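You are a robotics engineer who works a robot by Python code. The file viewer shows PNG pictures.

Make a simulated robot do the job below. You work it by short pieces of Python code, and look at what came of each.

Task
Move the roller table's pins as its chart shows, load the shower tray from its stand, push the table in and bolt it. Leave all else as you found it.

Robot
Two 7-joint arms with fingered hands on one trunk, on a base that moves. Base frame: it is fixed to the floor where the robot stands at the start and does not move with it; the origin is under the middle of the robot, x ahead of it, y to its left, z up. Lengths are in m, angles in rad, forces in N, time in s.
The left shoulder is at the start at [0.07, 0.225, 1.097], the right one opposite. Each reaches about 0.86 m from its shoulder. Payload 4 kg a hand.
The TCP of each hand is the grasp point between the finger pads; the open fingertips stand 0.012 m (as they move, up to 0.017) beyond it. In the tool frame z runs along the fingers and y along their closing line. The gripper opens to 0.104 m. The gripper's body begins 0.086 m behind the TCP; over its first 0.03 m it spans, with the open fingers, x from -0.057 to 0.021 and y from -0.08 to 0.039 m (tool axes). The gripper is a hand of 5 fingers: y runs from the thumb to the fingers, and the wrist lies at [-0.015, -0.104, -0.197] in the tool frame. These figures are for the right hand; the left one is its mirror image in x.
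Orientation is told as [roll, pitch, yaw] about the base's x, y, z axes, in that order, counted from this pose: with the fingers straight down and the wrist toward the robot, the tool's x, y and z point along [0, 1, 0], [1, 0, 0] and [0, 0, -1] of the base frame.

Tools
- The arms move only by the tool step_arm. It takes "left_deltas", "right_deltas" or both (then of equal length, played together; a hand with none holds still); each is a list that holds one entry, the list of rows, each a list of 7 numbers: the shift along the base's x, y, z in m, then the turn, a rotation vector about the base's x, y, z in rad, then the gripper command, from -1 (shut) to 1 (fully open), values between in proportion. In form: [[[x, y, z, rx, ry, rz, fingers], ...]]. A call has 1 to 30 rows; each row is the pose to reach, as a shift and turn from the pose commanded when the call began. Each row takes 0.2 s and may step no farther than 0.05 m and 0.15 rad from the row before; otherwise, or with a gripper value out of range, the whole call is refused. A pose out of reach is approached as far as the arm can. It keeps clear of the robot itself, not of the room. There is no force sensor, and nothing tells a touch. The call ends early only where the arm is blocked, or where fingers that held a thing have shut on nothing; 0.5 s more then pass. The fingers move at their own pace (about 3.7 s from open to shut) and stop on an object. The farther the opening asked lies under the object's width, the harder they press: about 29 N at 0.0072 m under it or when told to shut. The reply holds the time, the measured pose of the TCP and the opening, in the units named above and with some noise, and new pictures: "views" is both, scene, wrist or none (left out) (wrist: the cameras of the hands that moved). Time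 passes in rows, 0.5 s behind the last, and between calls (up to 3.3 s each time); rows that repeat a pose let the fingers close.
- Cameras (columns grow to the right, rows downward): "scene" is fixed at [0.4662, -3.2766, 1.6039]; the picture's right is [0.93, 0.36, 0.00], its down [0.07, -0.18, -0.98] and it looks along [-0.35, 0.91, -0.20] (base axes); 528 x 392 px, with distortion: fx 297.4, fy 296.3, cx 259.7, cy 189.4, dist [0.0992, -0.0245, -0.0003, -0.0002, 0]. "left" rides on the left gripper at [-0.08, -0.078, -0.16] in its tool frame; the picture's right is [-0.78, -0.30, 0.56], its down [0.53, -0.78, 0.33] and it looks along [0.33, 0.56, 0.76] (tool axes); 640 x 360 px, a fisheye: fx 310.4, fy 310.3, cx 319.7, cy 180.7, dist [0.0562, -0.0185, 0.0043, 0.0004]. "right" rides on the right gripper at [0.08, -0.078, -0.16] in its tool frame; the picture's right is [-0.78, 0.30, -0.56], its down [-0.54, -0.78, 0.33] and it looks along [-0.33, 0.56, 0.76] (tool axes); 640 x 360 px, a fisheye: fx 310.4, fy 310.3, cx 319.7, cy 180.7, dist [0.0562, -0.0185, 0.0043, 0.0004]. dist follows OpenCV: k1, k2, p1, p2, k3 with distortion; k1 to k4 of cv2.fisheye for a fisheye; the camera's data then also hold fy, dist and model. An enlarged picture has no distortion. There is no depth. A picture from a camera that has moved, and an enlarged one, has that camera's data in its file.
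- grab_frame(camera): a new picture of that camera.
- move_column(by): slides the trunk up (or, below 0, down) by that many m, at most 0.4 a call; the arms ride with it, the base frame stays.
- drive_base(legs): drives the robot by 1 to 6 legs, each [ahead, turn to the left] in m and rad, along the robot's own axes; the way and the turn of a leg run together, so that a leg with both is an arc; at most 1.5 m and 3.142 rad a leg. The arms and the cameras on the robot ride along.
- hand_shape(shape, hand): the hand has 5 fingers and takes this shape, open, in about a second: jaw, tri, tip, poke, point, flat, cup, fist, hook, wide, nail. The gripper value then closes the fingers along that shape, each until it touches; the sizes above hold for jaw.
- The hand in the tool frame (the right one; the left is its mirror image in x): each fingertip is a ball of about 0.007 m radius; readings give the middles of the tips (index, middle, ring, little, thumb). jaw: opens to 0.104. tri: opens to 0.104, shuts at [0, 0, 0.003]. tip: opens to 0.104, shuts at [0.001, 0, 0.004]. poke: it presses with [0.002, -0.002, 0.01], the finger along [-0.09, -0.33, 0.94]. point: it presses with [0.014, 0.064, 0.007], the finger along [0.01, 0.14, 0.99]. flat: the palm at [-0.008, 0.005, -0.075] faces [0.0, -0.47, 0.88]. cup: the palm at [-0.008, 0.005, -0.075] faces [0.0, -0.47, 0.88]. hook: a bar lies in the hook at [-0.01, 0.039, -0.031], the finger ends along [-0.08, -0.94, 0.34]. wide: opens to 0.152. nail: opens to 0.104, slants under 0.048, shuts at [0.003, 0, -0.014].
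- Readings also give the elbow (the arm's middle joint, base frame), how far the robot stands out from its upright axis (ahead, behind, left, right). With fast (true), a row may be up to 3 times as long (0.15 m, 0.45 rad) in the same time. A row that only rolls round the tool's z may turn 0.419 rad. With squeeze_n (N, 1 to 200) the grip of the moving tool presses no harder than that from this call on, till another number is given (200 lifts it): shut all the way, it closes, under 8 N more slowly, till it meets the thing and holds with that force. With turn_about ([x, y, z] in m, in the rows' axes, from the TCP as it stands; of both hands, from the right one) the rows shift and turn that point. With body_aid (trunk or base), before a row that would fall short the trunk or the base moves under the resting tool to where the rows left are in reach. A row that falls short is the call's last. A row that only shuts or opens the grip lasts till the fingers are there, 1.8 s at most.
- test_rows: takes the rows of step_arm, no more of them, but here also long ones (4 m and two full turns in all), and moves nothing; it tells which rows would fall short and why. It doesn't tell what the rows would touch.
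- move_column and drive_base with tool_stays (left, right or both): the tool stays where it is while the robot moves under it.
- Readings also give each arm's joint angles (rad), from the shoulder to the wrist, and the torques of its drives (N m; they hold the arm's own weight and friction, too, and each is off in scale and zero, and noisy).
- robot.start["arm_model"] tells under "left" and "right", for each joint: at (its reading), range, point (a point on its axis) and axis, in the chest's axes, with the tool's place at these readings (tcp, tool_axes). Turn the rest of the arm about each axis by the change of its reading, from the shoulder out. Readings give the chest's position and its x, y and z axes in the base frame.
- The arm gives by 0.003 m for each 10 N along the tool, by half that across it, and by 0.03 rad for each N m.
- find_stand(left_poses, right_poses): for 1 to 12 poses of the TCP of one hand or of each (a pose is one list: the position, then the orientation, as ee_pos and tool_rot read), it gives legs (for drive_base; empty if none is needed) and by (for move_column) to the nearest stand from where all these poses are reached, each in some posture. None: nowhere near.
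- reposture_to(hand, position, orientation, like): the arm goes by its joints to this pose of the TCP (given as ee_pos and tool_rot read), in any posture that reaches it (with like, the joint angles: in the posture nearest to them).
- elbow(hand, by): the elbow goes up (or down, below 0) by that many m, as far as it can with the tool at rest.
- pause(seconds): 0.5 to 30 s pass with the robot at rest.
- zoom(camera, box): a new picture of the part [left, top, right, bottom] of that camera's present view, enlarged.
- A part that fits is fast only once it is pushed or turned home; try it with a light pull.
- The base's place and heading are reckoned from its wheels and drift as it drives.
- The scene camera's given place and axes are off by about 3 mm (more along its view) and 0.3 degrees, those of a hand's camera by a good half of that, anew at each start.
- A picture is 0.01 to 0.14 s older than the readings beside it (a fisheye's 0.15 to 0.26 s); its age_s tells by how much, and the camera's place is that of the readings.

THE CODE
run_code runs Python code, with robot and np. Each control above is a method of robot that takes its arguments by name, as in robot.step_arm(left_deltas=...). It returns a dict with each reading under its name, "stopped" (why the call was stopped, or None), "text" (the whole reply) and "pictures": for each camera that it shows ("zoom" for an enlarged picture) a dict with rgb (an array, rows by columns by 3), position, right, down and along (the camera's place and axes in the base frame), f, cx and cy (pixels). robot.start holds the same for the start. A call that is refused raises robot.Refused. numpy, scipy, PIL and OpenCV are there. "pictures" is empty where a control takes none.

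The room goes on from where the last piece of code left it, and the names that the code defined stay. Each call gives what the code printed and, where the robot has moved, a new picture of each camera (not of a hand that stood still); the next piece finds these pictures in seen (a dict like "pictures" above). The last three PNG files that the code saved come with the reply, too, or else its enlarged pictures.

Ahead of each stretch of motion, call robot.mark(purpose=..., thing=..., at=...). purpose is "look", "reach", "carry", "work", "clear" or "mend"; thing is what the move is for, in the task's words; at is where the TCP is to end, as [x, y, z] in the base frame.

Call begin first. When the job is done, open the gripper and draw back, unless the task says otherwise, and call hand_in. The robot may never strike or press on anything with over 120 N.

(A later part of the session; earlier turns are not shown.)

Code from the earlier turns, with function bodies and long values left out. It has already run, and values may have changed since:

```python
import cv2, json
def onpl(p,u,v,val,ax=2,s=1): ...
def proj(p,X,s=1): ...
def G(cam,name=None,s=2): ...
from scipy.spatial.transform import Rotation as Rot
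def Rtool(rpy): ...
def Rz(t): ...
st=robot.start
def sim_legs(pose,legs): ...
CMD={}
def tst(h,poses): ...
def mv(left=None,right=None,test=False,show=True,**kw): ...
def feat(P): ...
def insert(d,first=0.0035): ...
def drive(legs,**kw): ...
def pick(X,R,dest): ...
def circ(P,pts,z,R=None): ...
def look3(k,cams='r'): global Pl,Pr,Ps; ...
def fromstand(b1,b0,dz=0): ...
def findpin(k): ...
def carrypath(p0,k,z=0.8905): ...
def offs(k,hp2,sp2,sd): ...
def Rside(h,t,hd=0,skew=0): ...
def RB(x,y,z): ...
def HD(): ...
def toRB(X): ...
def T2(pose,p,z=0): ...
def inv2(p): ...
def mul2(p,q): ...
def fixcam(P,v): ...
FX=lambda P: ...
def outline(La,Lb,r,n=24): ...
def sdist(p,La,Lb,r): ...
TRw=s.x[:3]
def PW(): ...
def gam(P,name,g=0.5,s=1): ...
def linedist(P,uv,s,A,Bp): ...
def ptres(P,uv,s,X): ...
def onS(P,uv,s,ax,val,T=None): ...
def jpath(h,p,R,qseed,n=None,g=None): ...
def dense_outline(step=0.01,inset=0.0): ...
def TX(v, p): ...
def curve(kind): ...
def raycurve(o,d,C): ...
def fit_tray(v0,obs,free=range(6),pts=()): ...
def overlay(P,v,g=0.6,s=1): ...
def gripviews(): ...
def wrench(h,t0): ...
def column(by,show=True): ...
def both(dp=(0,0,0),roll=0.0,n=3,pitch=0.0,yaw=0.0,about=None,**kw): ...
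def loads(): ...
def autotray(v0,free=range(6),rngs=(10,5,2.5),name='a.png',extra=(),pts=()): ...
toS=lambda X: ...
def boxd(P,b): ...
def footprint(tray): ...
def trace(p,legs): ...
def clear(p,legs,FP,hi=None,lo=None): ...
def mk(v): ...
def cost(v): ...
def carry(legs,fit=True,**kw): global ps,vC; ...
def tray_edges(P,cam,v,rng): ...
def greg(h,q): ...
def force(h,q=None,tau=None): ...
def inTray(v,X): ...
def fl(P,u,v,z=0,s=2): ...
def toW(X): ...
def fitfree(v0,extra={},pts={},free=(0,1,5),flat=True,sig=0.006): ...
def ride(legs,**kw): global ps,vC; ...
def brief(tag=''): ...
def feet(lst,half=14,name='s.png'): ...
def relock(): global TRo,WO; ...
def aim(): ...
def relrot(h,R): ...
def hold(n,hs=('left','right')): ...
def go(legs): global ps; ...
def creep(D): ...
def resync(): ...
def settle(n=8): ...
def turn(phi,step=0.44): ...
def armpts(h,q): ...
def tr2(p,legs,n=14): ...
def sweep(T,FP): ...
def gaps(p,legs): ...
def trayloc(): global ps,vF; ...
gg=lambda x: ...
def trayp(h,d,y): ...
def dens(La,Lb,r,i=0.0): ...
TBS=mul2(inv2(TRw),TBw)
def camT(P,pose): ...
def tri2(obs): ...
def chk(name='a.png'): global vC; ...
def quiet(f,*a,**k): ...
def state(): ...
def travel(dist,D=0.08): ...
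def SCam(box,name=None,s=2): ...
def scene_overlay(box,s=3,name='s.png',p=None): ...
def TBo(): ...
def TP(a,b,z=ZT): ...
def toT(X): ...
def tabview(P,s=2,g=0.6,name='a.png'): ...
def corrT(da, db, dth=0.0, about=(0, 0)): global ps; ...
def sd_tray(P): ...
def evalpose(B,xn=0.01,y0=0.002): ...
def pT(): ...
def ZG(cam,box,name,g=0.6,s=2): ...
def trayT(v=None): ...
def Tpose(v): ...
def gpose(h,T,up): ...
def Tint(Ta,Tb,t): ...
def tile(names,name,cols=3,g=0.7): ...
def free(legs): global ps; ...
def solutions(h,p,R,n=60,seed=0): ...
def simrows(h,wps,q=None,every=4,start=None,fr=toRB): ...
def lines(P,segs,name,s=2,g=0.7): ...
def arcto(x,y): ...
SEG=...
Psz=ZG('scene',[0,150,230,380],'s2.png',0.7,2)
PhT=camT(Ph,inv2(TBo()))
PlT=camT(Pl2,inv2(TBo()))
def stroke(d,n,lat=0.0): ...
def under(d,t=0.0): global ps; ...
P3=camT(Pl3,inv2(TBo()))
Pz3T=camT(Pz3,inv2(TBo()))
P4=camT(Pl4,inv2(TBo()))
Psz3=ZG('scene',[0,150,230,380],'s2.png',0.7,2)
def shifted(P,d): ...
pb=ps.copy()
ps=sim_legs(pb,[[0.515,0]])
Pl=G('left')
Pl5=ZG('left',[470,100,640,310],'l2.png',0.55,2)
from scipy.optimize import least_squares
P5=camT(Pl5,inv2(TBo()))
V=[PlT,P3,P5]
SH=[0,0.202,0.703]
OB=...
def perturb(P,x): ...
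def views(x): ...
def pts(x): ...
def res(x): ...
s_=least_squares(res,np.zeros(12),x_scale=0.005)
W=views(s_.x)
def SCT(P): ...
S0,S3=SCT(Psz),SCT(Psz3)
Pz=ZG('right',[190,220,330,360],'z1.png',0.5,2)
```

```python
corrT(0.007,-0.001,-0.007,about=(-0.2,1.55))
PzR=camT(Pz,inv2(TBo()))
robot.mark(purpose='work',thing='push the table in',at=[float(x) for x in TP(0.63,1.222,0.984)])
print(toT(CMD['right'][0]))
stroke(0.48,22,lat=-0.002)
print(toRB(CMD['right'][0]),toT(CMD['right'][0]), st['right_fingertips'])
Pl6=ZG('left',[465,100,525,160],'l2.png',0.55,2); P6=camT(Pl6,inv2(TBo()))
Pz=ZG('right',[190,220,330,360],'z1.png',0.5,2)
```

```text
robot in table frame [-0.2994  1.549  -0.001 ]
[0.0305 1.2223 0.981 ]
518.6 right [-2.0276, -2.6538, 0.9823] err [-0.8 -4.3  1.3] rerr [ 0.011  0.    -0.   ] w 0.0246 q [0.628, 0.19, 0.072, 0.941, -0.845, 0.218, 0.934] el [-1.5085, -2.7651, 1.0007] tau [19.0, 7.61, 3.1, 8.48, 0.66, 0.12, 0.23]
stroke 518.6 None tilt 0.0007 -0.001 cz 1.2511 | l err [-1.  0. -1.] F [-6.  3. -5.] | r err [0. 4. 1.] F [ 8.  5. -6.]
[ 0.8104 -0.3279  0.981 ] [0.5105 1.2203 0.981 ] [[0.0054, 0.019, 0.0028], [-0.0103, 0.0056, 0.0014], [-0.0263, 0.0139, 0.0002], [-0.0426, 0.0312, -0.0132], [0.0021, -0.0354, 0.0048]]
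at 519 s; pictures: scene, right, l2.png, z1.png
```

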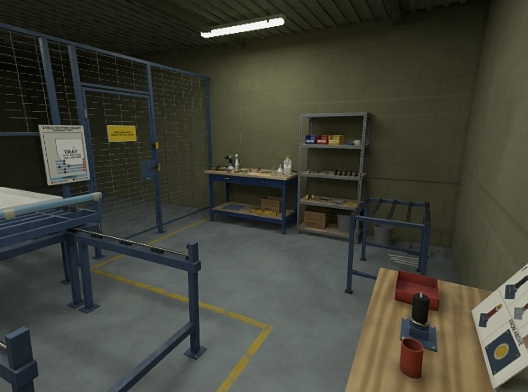

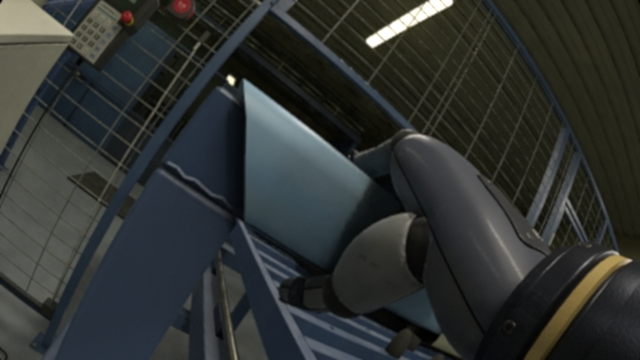

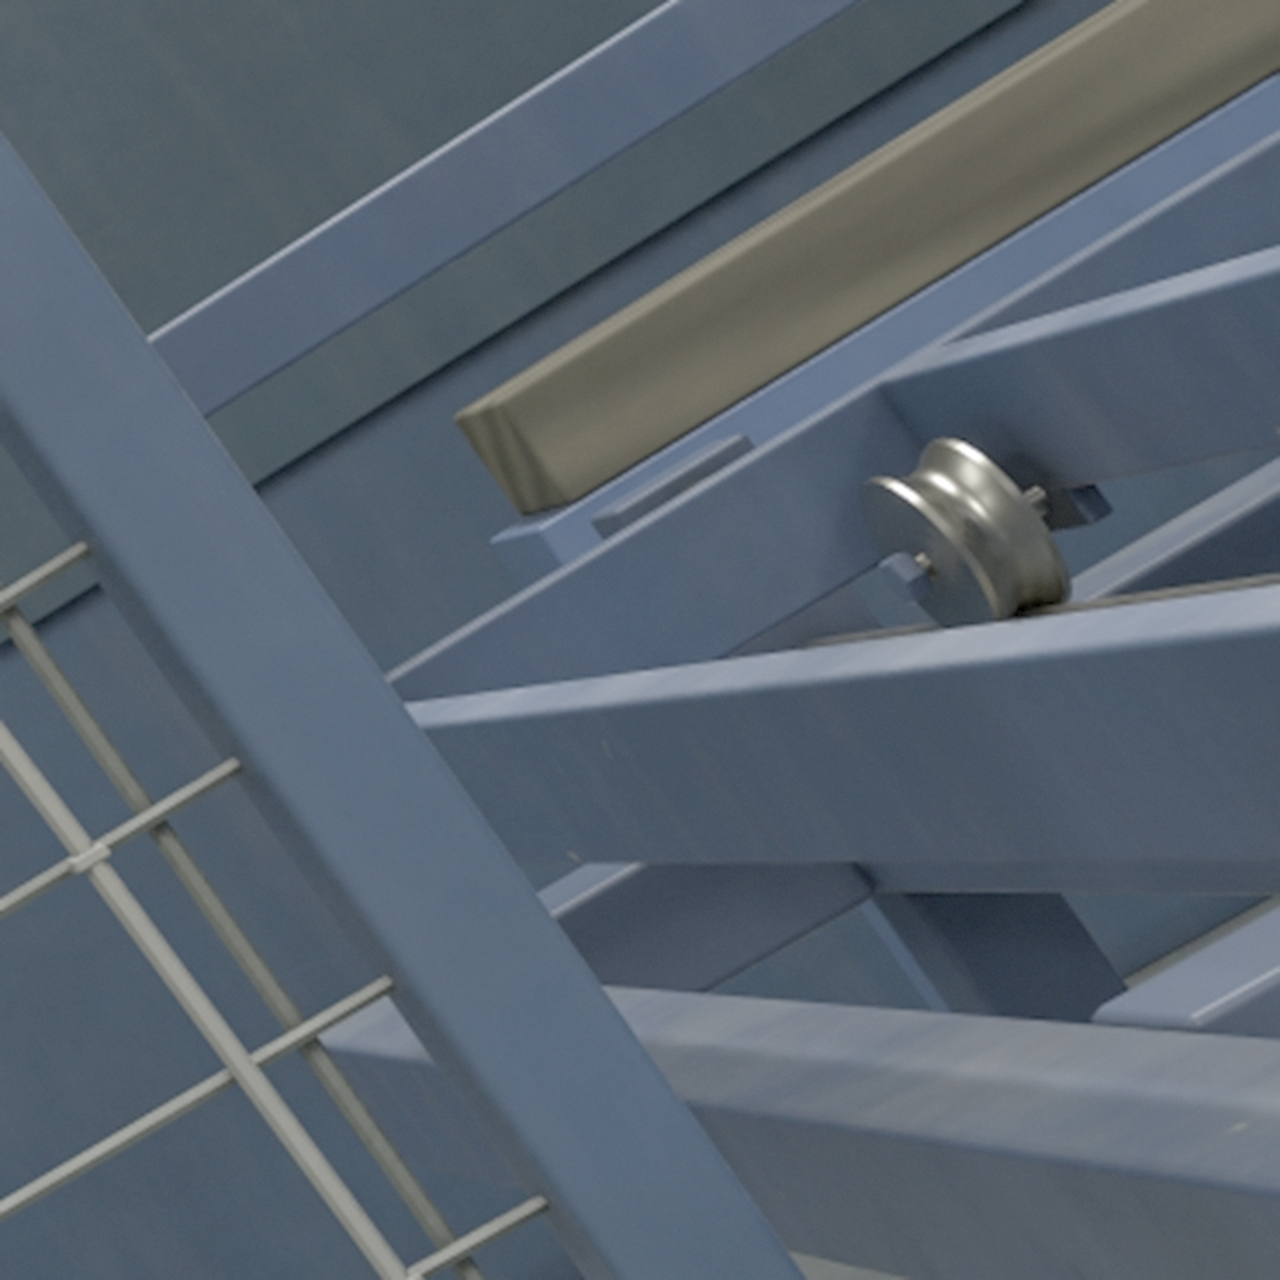

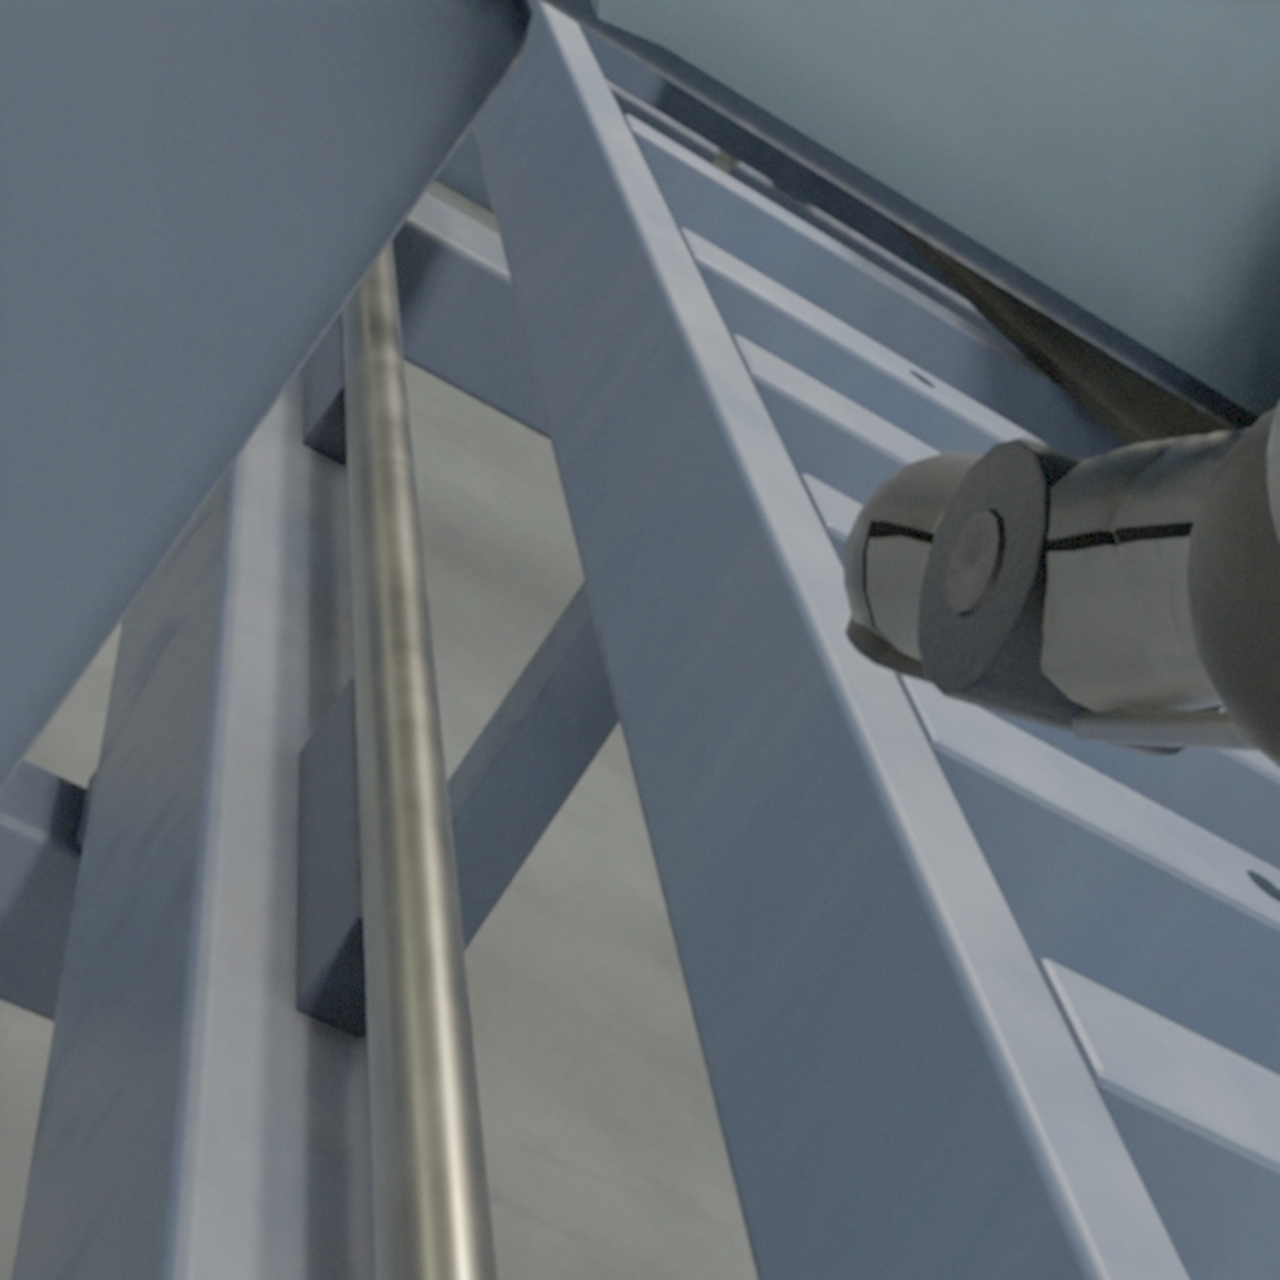

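```python
pb=ps.copy()
robot.mark(purpose='work',thing='push the table in',at=[float(x) for x in TP(0.63,1.222,0.984)])
quiet(under,0.11)
ps=sim_legs(pb,[[0.11,0]]); relock(); print(pT(),toRB(CMD['right'][0]),toT(CMD['right'][0])); brief()
stroke(0.1,11,lat=0.002)
print(toRB(CMD['right'][0]),toT(CMD['right'][0]), st['right_fingertips'])
Pl7=ZG('left',[470,100,530,160],'l2.png',0.55,2); P7=camT(Pl7,inv2(TBo()))
Sa=ZG('scene',[65,185,115,235],'s2.png',0.7,2)
```

```text
[-0.1894  1.5489 -0.001 ] [ 0.6958 -0.326   0.9816] [0.506  1.2222 0.9816]
 521.2 None tilt -0.0001 -0.0009 cz 1.251 | l err [ 1.  1. -0.] F [-7.  4. -5.] | r err [ 1.  1. -0.] F [-1.  5. -5.]
523.7 right [-2.1219, -2.6385, 0.9807] err [ 0.9  0.1 -0.9] rerr [ 0.006  0.003 -0.002] w 0.0262 q [0.583, 0.218, 0.026, 1.012, -0.792, 0.182, 0.93] el [-1.6002, -2.7445, 0.9938] tau [18.04, 5.14, 1.74, 7.87, 0.44, 0.58, 0.22]
stroke 523.7 None tilt 0.0006 -0.0002 cz 1.2514 | l err [-0.  0. -0.] F [-4.  2. -5.] | r err [-1. -0. -1.] F [ 5.  1. -5.]
[ 0.7959 -0.3239  0.9816] [0.606  1.2242 0.9816] [[0.0054, 0.019, 0.0028], [-0.0116, 0.0058, -0.0005], [-0.0278, 0.0147, 0.0001], [-0.0427, 0.0327, -0.0116], [0.002, -0.0325, 0.0049]]
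at 524 s; pictures: scene, right, left, l2.png, s2.png
```

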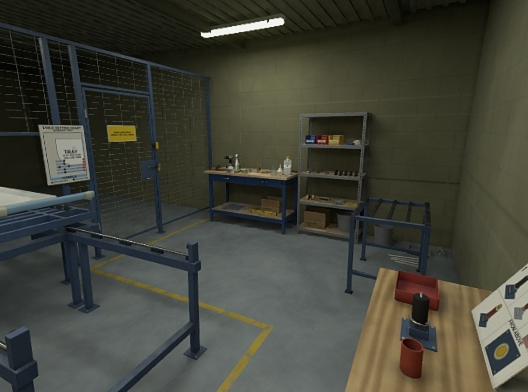

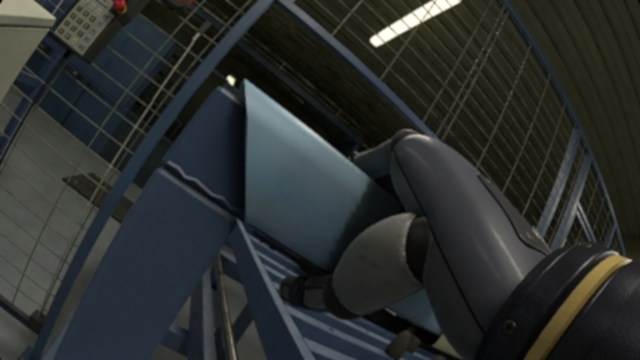

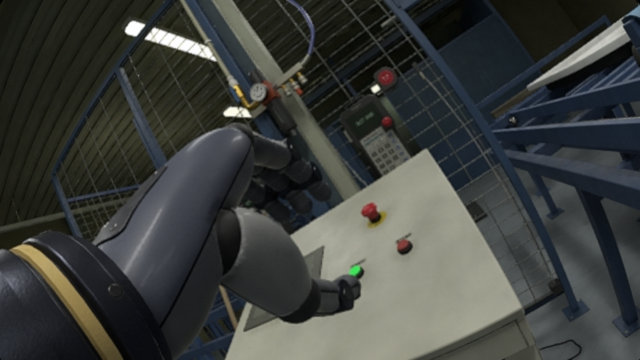

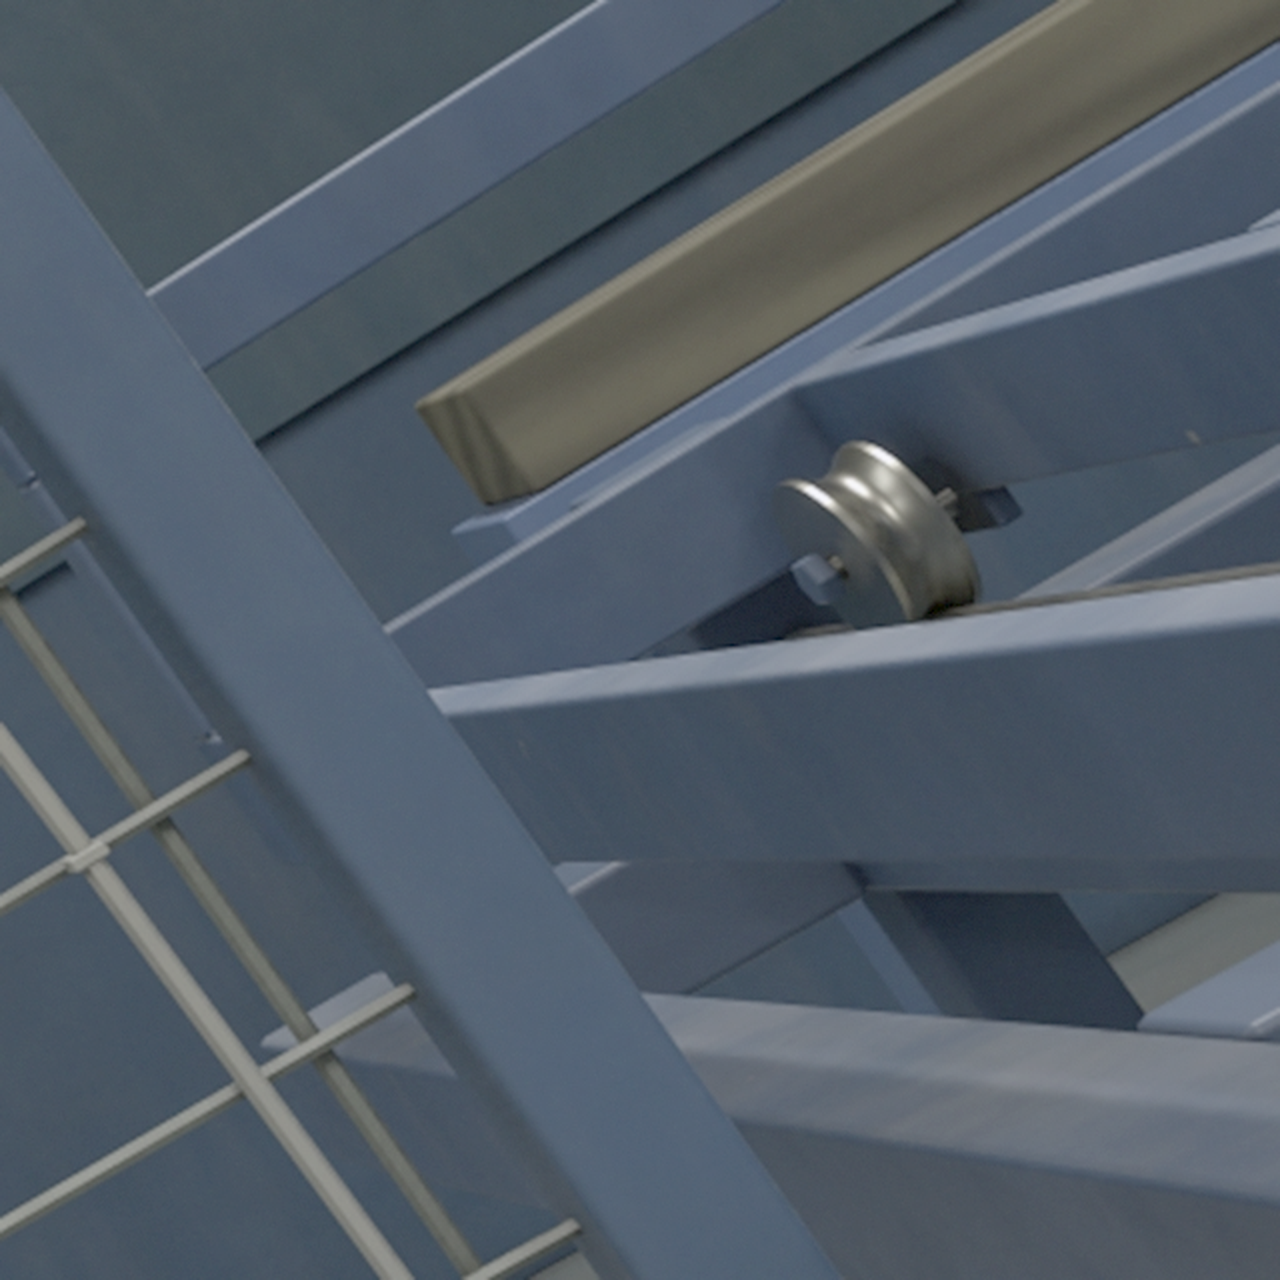

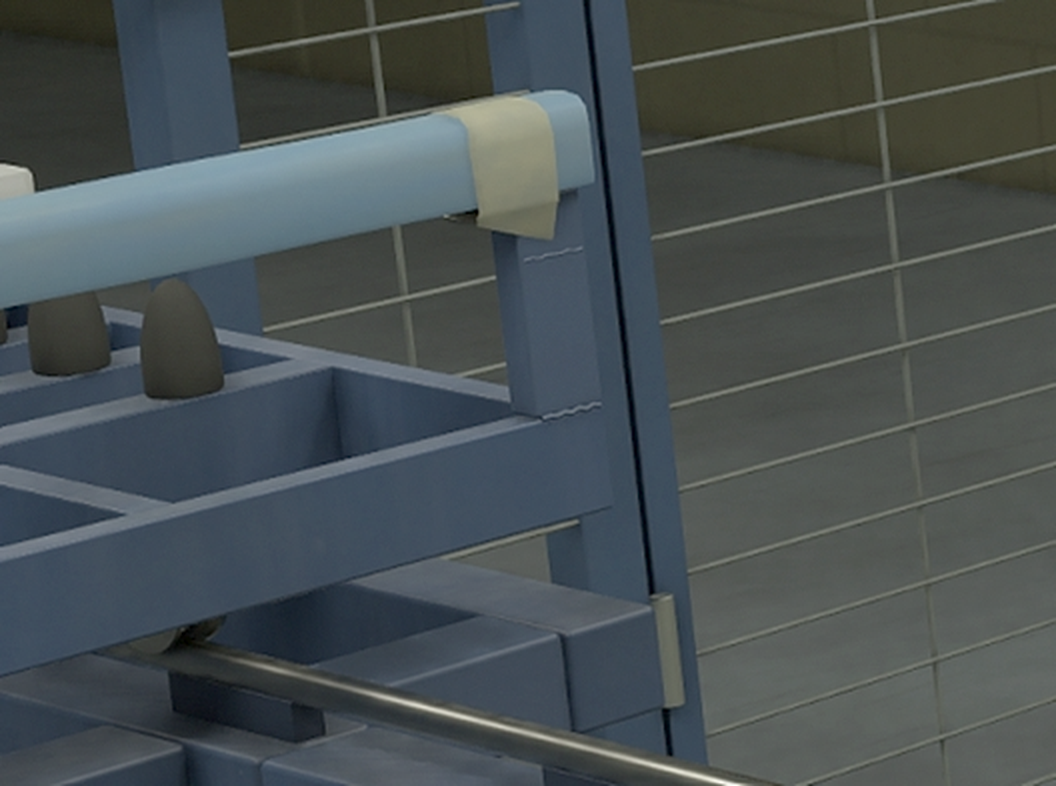

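```python
EA=Rz(TBo()[2])@np.array([1.,0,0])
def tabshift(Pa,Pb):
    f=lambda P: cv2.cvtColor(np.asarray(P['rgb']).astype(np.uint8),cv2.COLOR_RGB2GRAY).astype(np.float32)
    A,B=f(Pa),f(Pb); T=A[52:104,215:292]; r=cv2.matchTemplate(B,T,cv2.TM_CCOEFF_NORMED); y,x=np.unravel_index(r.argmax(),r.shape)
    dx=0.5*(r[y,x-1]-r[y,x+1])/(r[y,x-1]-2*r[y,x]+r[y,x+1]); S=SCT(Pa)
    k=(proj(S,[0.61,-0.06,1.0])[0]-proj(S,[0.60,-0.06,1.0])[0])[0]/0.01
    return round(float((x+dx-215)/k),4),round(float(r.max()),2)
tot=0
for d in (0.022,0.012,0.012):
    p0,R,g=CMD['right']; mv(right=[(p0+d*EA,R,-1,4 if d>0.02 else 2)],show=False); brief(); tot+=d
    Sb=ZG('scene',[65,185,115,235],'s2.png',0.7,2); sh=tabshift(Sa,Sb); print(tot,sh,toT(np.array(st['right_ee_pos'])))
    if tot-sh[0]>0.005: break
```

```text
525.0 None tilt -0.0001 0.0001 cz 1.2513 | l err [0. 0. 0.] F [-5.  3. -4.] | r err [-0. -1.  0.] F [11. -1. -3.]
0.022 (0.0243, 0.98) [0.6277 1.2235 0.9817]
 525.9 None tilt 0.0014 -0.0001 cz 1.2513 | l err [-2. -0.  1.] F [-7.  3. -5.] | r err [-5. -0. -0.] F [ 7. -1. -6.]
0.034 (0.0306, 0.97) [0.6354 1.2238 0.9815]
 526.9 None tilt 0.0067 0.0 cz 1.2507 | l err [-6. -1.  4.] F [-2.  2. -5.] | r err [-16.   0.   2.] F [-16.  -2. -10.]
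0.046 (0.0317, 0.98) [0.636  1.2243 0.9837]
at 527 s; pictures: scene, right, left, s2.png
```

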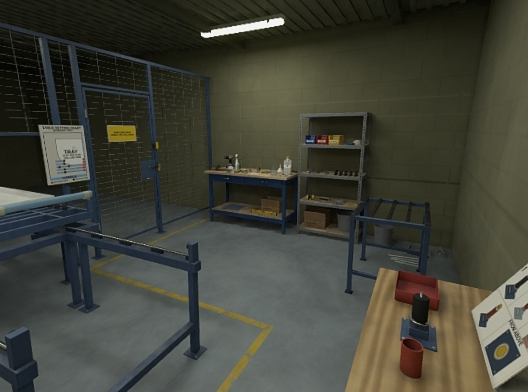

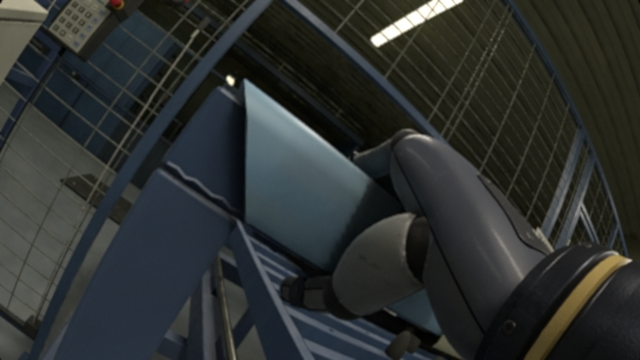

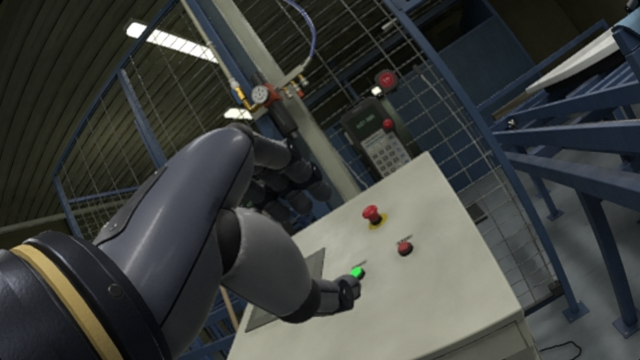

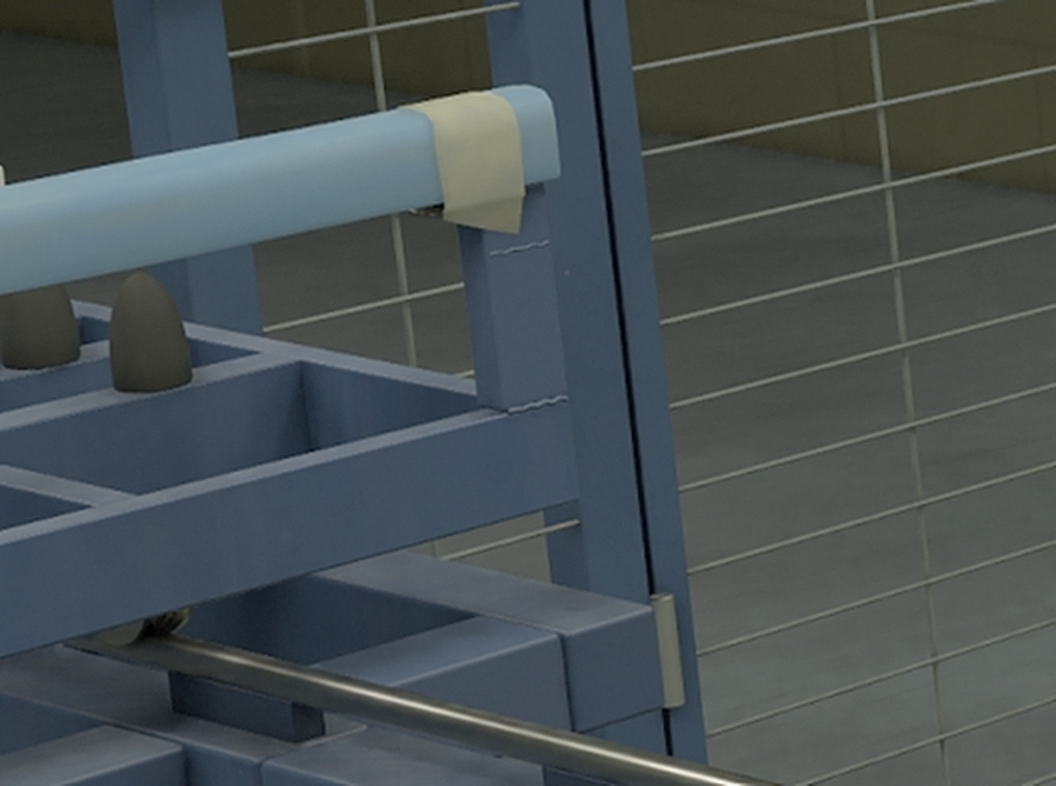

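```python
Shome=Sb; Phome=np.array(st['right_ee_pos'])
p0,R,g=CMD['right']; zt_o=R[:,2]
p1=p0-0.010*EA; p2=Phome-0.10*zt_o
RV=Rz(TBo()[2])@Rtool([0,-0.65,0]); pv=TP(0.30,0.90,0.86)
wps=[(p2,R,1,3),(TP(0.42,1.08,1.0),Rz(TBo()[2])@Rtool([0,-0.85,0]),0.6,5),(pv,RV,0.2,6)]
simrows('right',wps,start=(p1,R,1),fr=toT); print(tst('right',[(p2,R),(wps[1][0],wps[1][1]),(pv,RV)]))
```

```text
right 0 [ 0.63  0.23 -0.01  0.98 -0.82  0.16  0.99] 0.0 el [0.08 1.25 1.01] wr [0.39 1.21 1.  ]
right 4 [ 0.32  0.75 -0.3   1.55 -0.54 -0.2   1.31] 0.0001 el [-0.03  1.1   1.03] wr [0.28 1.15 1.04]
right 8 [-0.1   1.02 -0.03  1.59 -0.42 -0.03  1.45] 0.0 el [-0.12  1.04  1.08] wr [0.18 1.03 1.04]
right 12 [-0.23  0.98  0.15  1.19 -0.44  0.4   1.39] 0.0 el [-0.15  1.05  1.07] wr [0.11 0.91 0.97]
right 13 [-0.18  0.97  0.14  1.04 -0.45  0.52  1.36] 0.0001 el [-0.14  1.05  1.07] wr [0.1  0.88 0.95]
every row is in reach
at 527 s; pictures: scene
```

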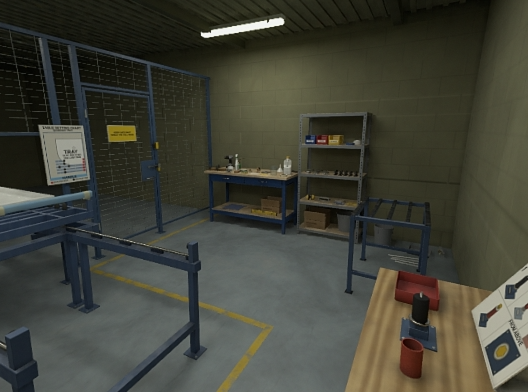

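```python
robot.mark(purpose='clear',thing='table handle',at=[float(x) for x in p2])
mv(right=[(p1,R,1,1),(p1,R,1,1)],show=False); brief(); print(st['right_gripper_width'],st['right_fingertips'])
```

```text
527.8 None tilt 0.0008 0.0 cz 1.2504 | l err [-0.  1.  1.] F [-5.  4. -4.] | r err [-2.  2.  1.] F [11. -2. -6.]
0.0525 [[0.005, 0.031, 0.0042], [-0.0107, 0.0199, 0.0024], [-0.0273, 0.0254, 0.0004], [-0.0434, 0.042, -0.0135], [0.0024, -0.0442, 0.0035]]
at 528 s; pictures: scene, right, left
```

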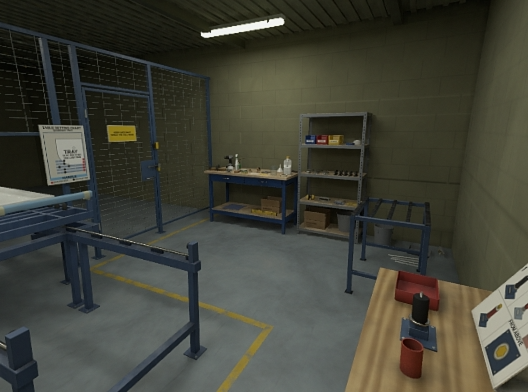

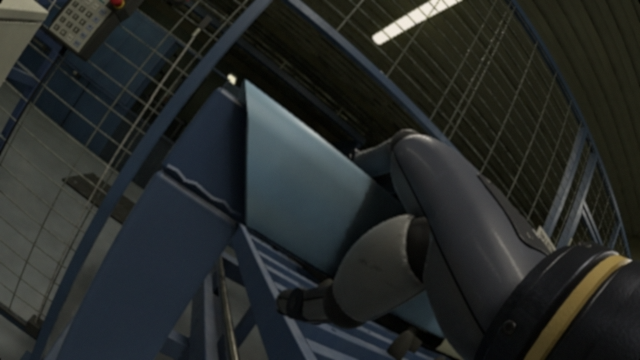

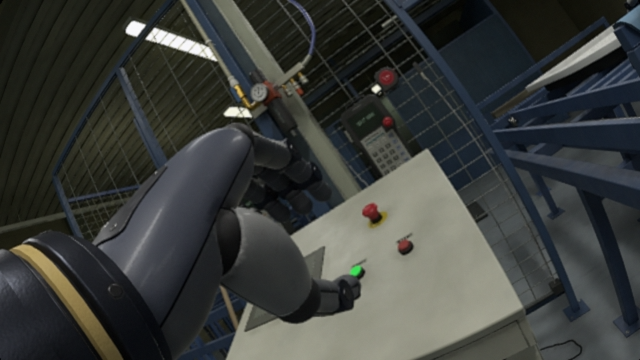

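```python
for k in range(3):
    mv(right=[(p1-0.003*(k+1)*zt_o,R,1,1)],show=False); print(st['time'],st['right_gripper_width'],st['right_fingertips'])
    if min(f[1] for f in st['right_fingertips'][:4])>0.046: break
else: raise RuntimeError('not open')
mv(right=[(p2,R,1,3)],show=False)
robot.mark(purpose='reach',thing='table bolt',at=[float(x) for x in TP(0.6,1.04,0.45)])
mv(right=wps[1:])
Sb=ZG('scene',[65,185,115,235],'x.jpg',0.7,2); print(tabshift(Sa,Sb))
Pr=G('right','r.png')
u,v=proj(Pr,TP(0.63,1.04,0.58))[0]; print(u,v)
B1=ZG('right',[int(max(0,u-85)),int(max(0,v-85)),int(u+85),int(min(360,v+85))],'b1.png',0.55,2); B1T=camT(B1,inv2(TBo()))
```

```text
530.3 0.0944 [[0.0064, 0.0591, 0.0023], [-0.0109, 0.0587, 0.0039], [-0.0288, 0.0599, 0.0009], [-0.0417, 0.0538, -0.0182], [0.0006, -0.0554, 0.002]]
534.2 right [-1.7738, -2.3629, 0.8597] err [-0.5 -1.1 -0.3] rerr [0.002 0.005 0.004] w 0.0638 q [-0.229, 0.979, 0.161, 1.061, -0.4, 0.522, 1.325] el [-1.3556, -2.572, 1.0682] tau [3.47, 17.69, 4.9, 3.11, 0.63, 0.47, 0.24]
(0.0317, 0.98)
145.71941604107118 197.09307716161516
at 534 s; pictures: scene, right, r.png, b1.png
```

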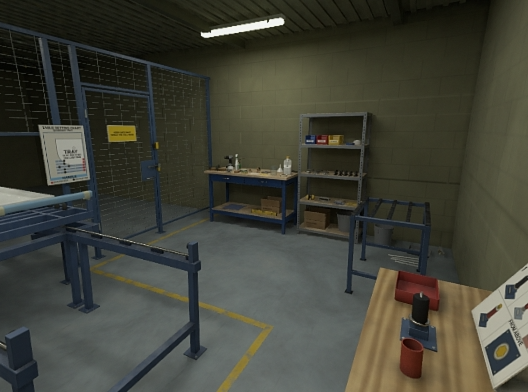

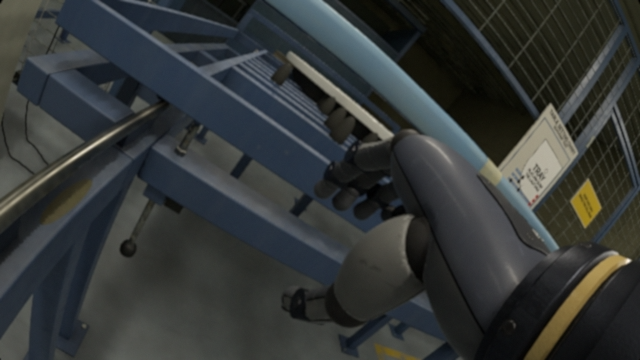

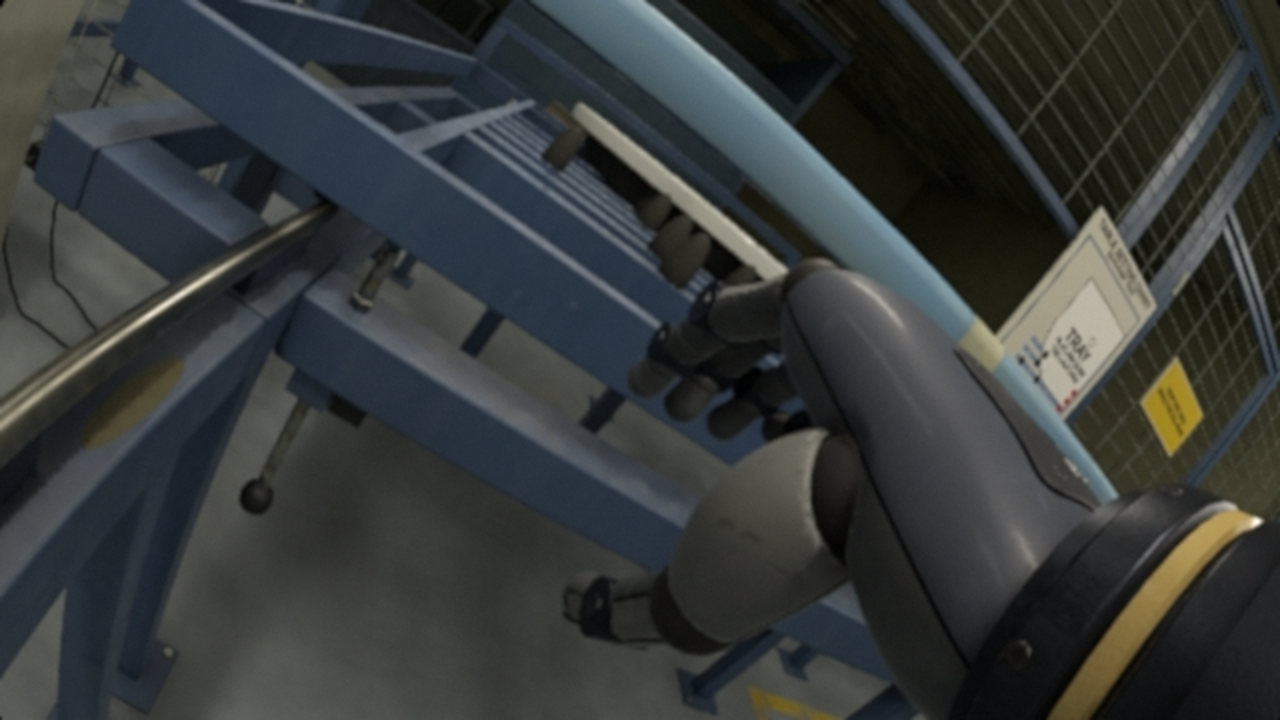

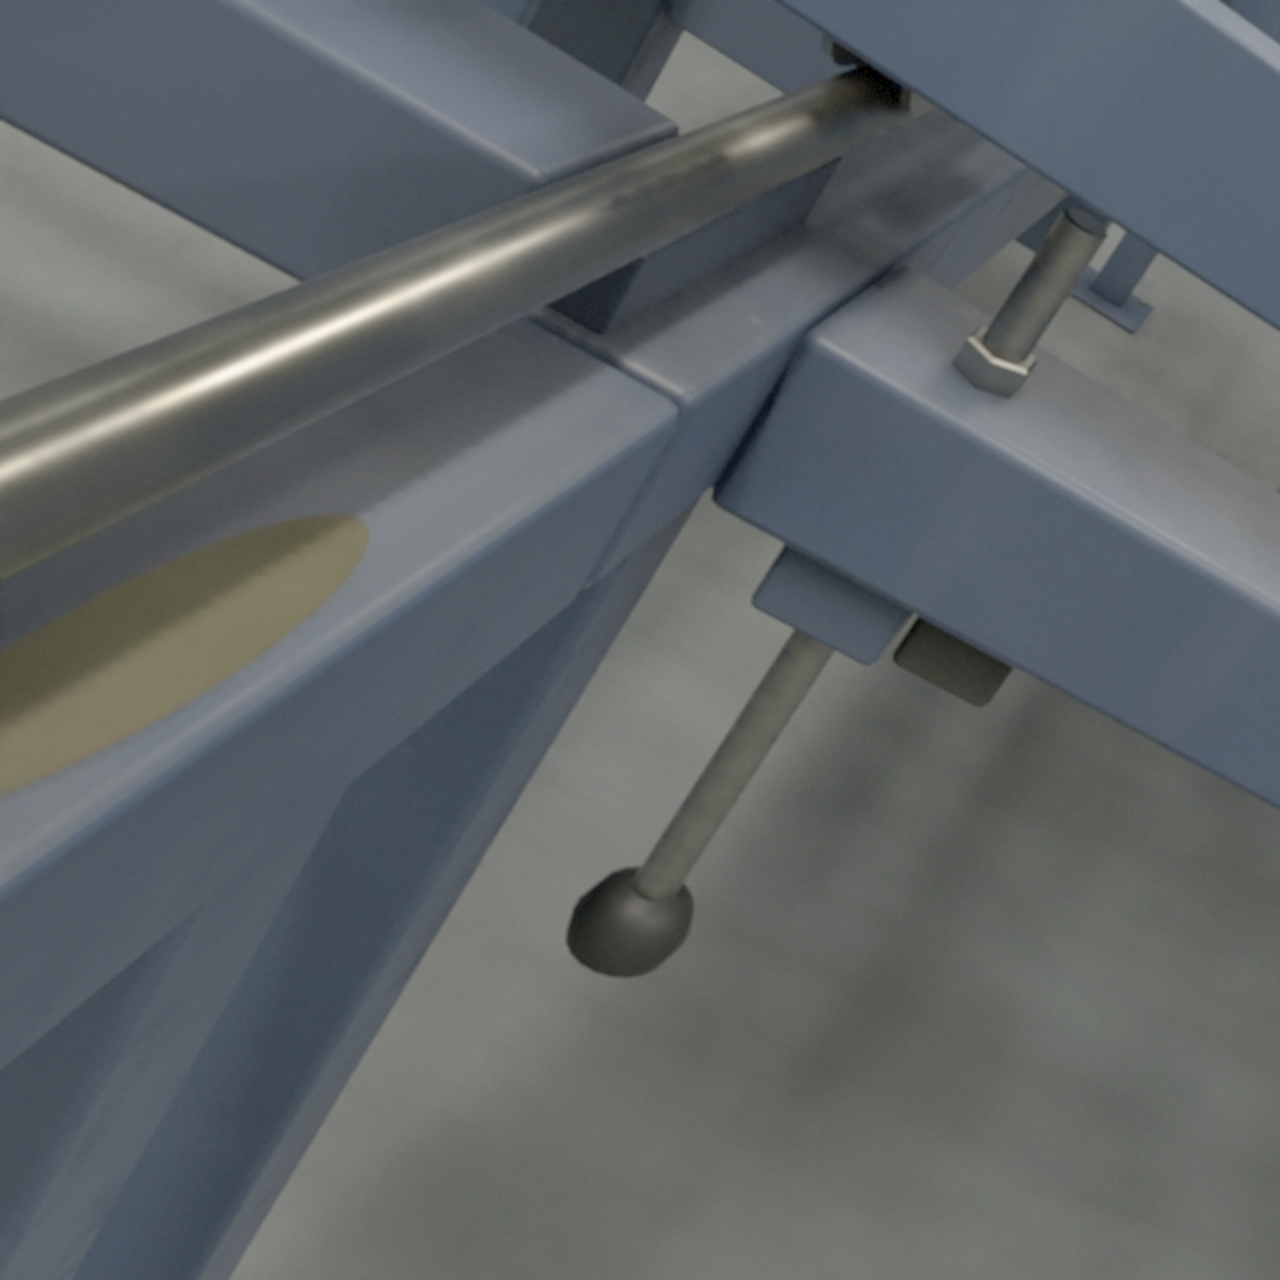

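```python
B2=ZG('right',[135,170,195,230],'b2.png',0.5,2); B2T=camT(B2,inv2(TBo()))
B3=ZG('right',[160,105,220,165],'b3.png',0.5,2); B3T=camT(B3,inv2(TBo()))
B4=ZG('right',[250,20,410,180],'b4.png',0.55,2); B4T=camT(B4,inv2(TBo()))
print(B1T['position'])
print('nut top',tri2([(B1T,(1005,350),2),(PzR,(549,647),2)]))
K3=perturb(Pz3T,s_.x[:6])
print('ball',tri2([(B1T,(630,921),2),(K3,(1110,722),2)]))
for a in (0.61,0.62,0.63,0.64): print(a,'ball',onpl(B1T,630,921,a,0,2),'nut',onpl(B1T,1005,350,a,0,2),'top',onpl(B1T,1085,220,a,0,2),'rod@block',onpl(B1T,815,640,a,0,2))
print('beam corners',onpl(B1T,808,335,0.6,0,2),onpl(B1T,716,497,0.6,0,2),'block',onpl(B1T,753,603,0.605,0,2),onpl(B1T,870,664,0.605,0,2),'dark',onpl(B1T,895,660,0.615,0,2),onpl(B1T,985,707,0.615,0,2))
print('table beam bottom',onpl(B1T,1070,190,0.602,0,2))
```

```text
[0.1389 0.9802 0.9401]
nut top (array([0.6289, 1.0253, 0.7072]), np.float64(0.0011))
ball (array([0.6319, 1.0282, 0.4467]), np.float64(0.0059))
0.61 ball [0.61   1.0238 0.4615] nut [0.61   1.0233 0.715 ] top [0.61   1.0244 0.7633] rod@block [0.61   1.0234 0.5948]
0.62 ball [0.62   1.0247 0.4513] nut [0.62   1.0242 0.7103] top [0.62   1.0254 0.7595] rod@block [0.62   1.0244 0.5874]
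0.63 ball [0.63   1.0256 0.4412] nut [0.63   1.0252 0.7055] top [0.63   1.0263 0.7558] rod@block [0.63   1.0253 0.5801]
0.64 ball [0.64   1.0266 0.431 ] nut [0.64   1.0261 0.7007] top [0.64   1.0273 0.752 ] rod@block [0.64   1.0262 0.5728]
beam corners [0.6    1.0677 0.6914] [0.6    1.0662 0.6299] block [0.605  1.0434 0.5997] [0.605  1.0058 0.6001] dark [0.615  1.0008 0.5986] [0.615  0.9699 0.599 ]
table beam bottom [0.602  1.0311 0.7713]
at 534 s; pictures: b2.png, b3.png, b4.png
```

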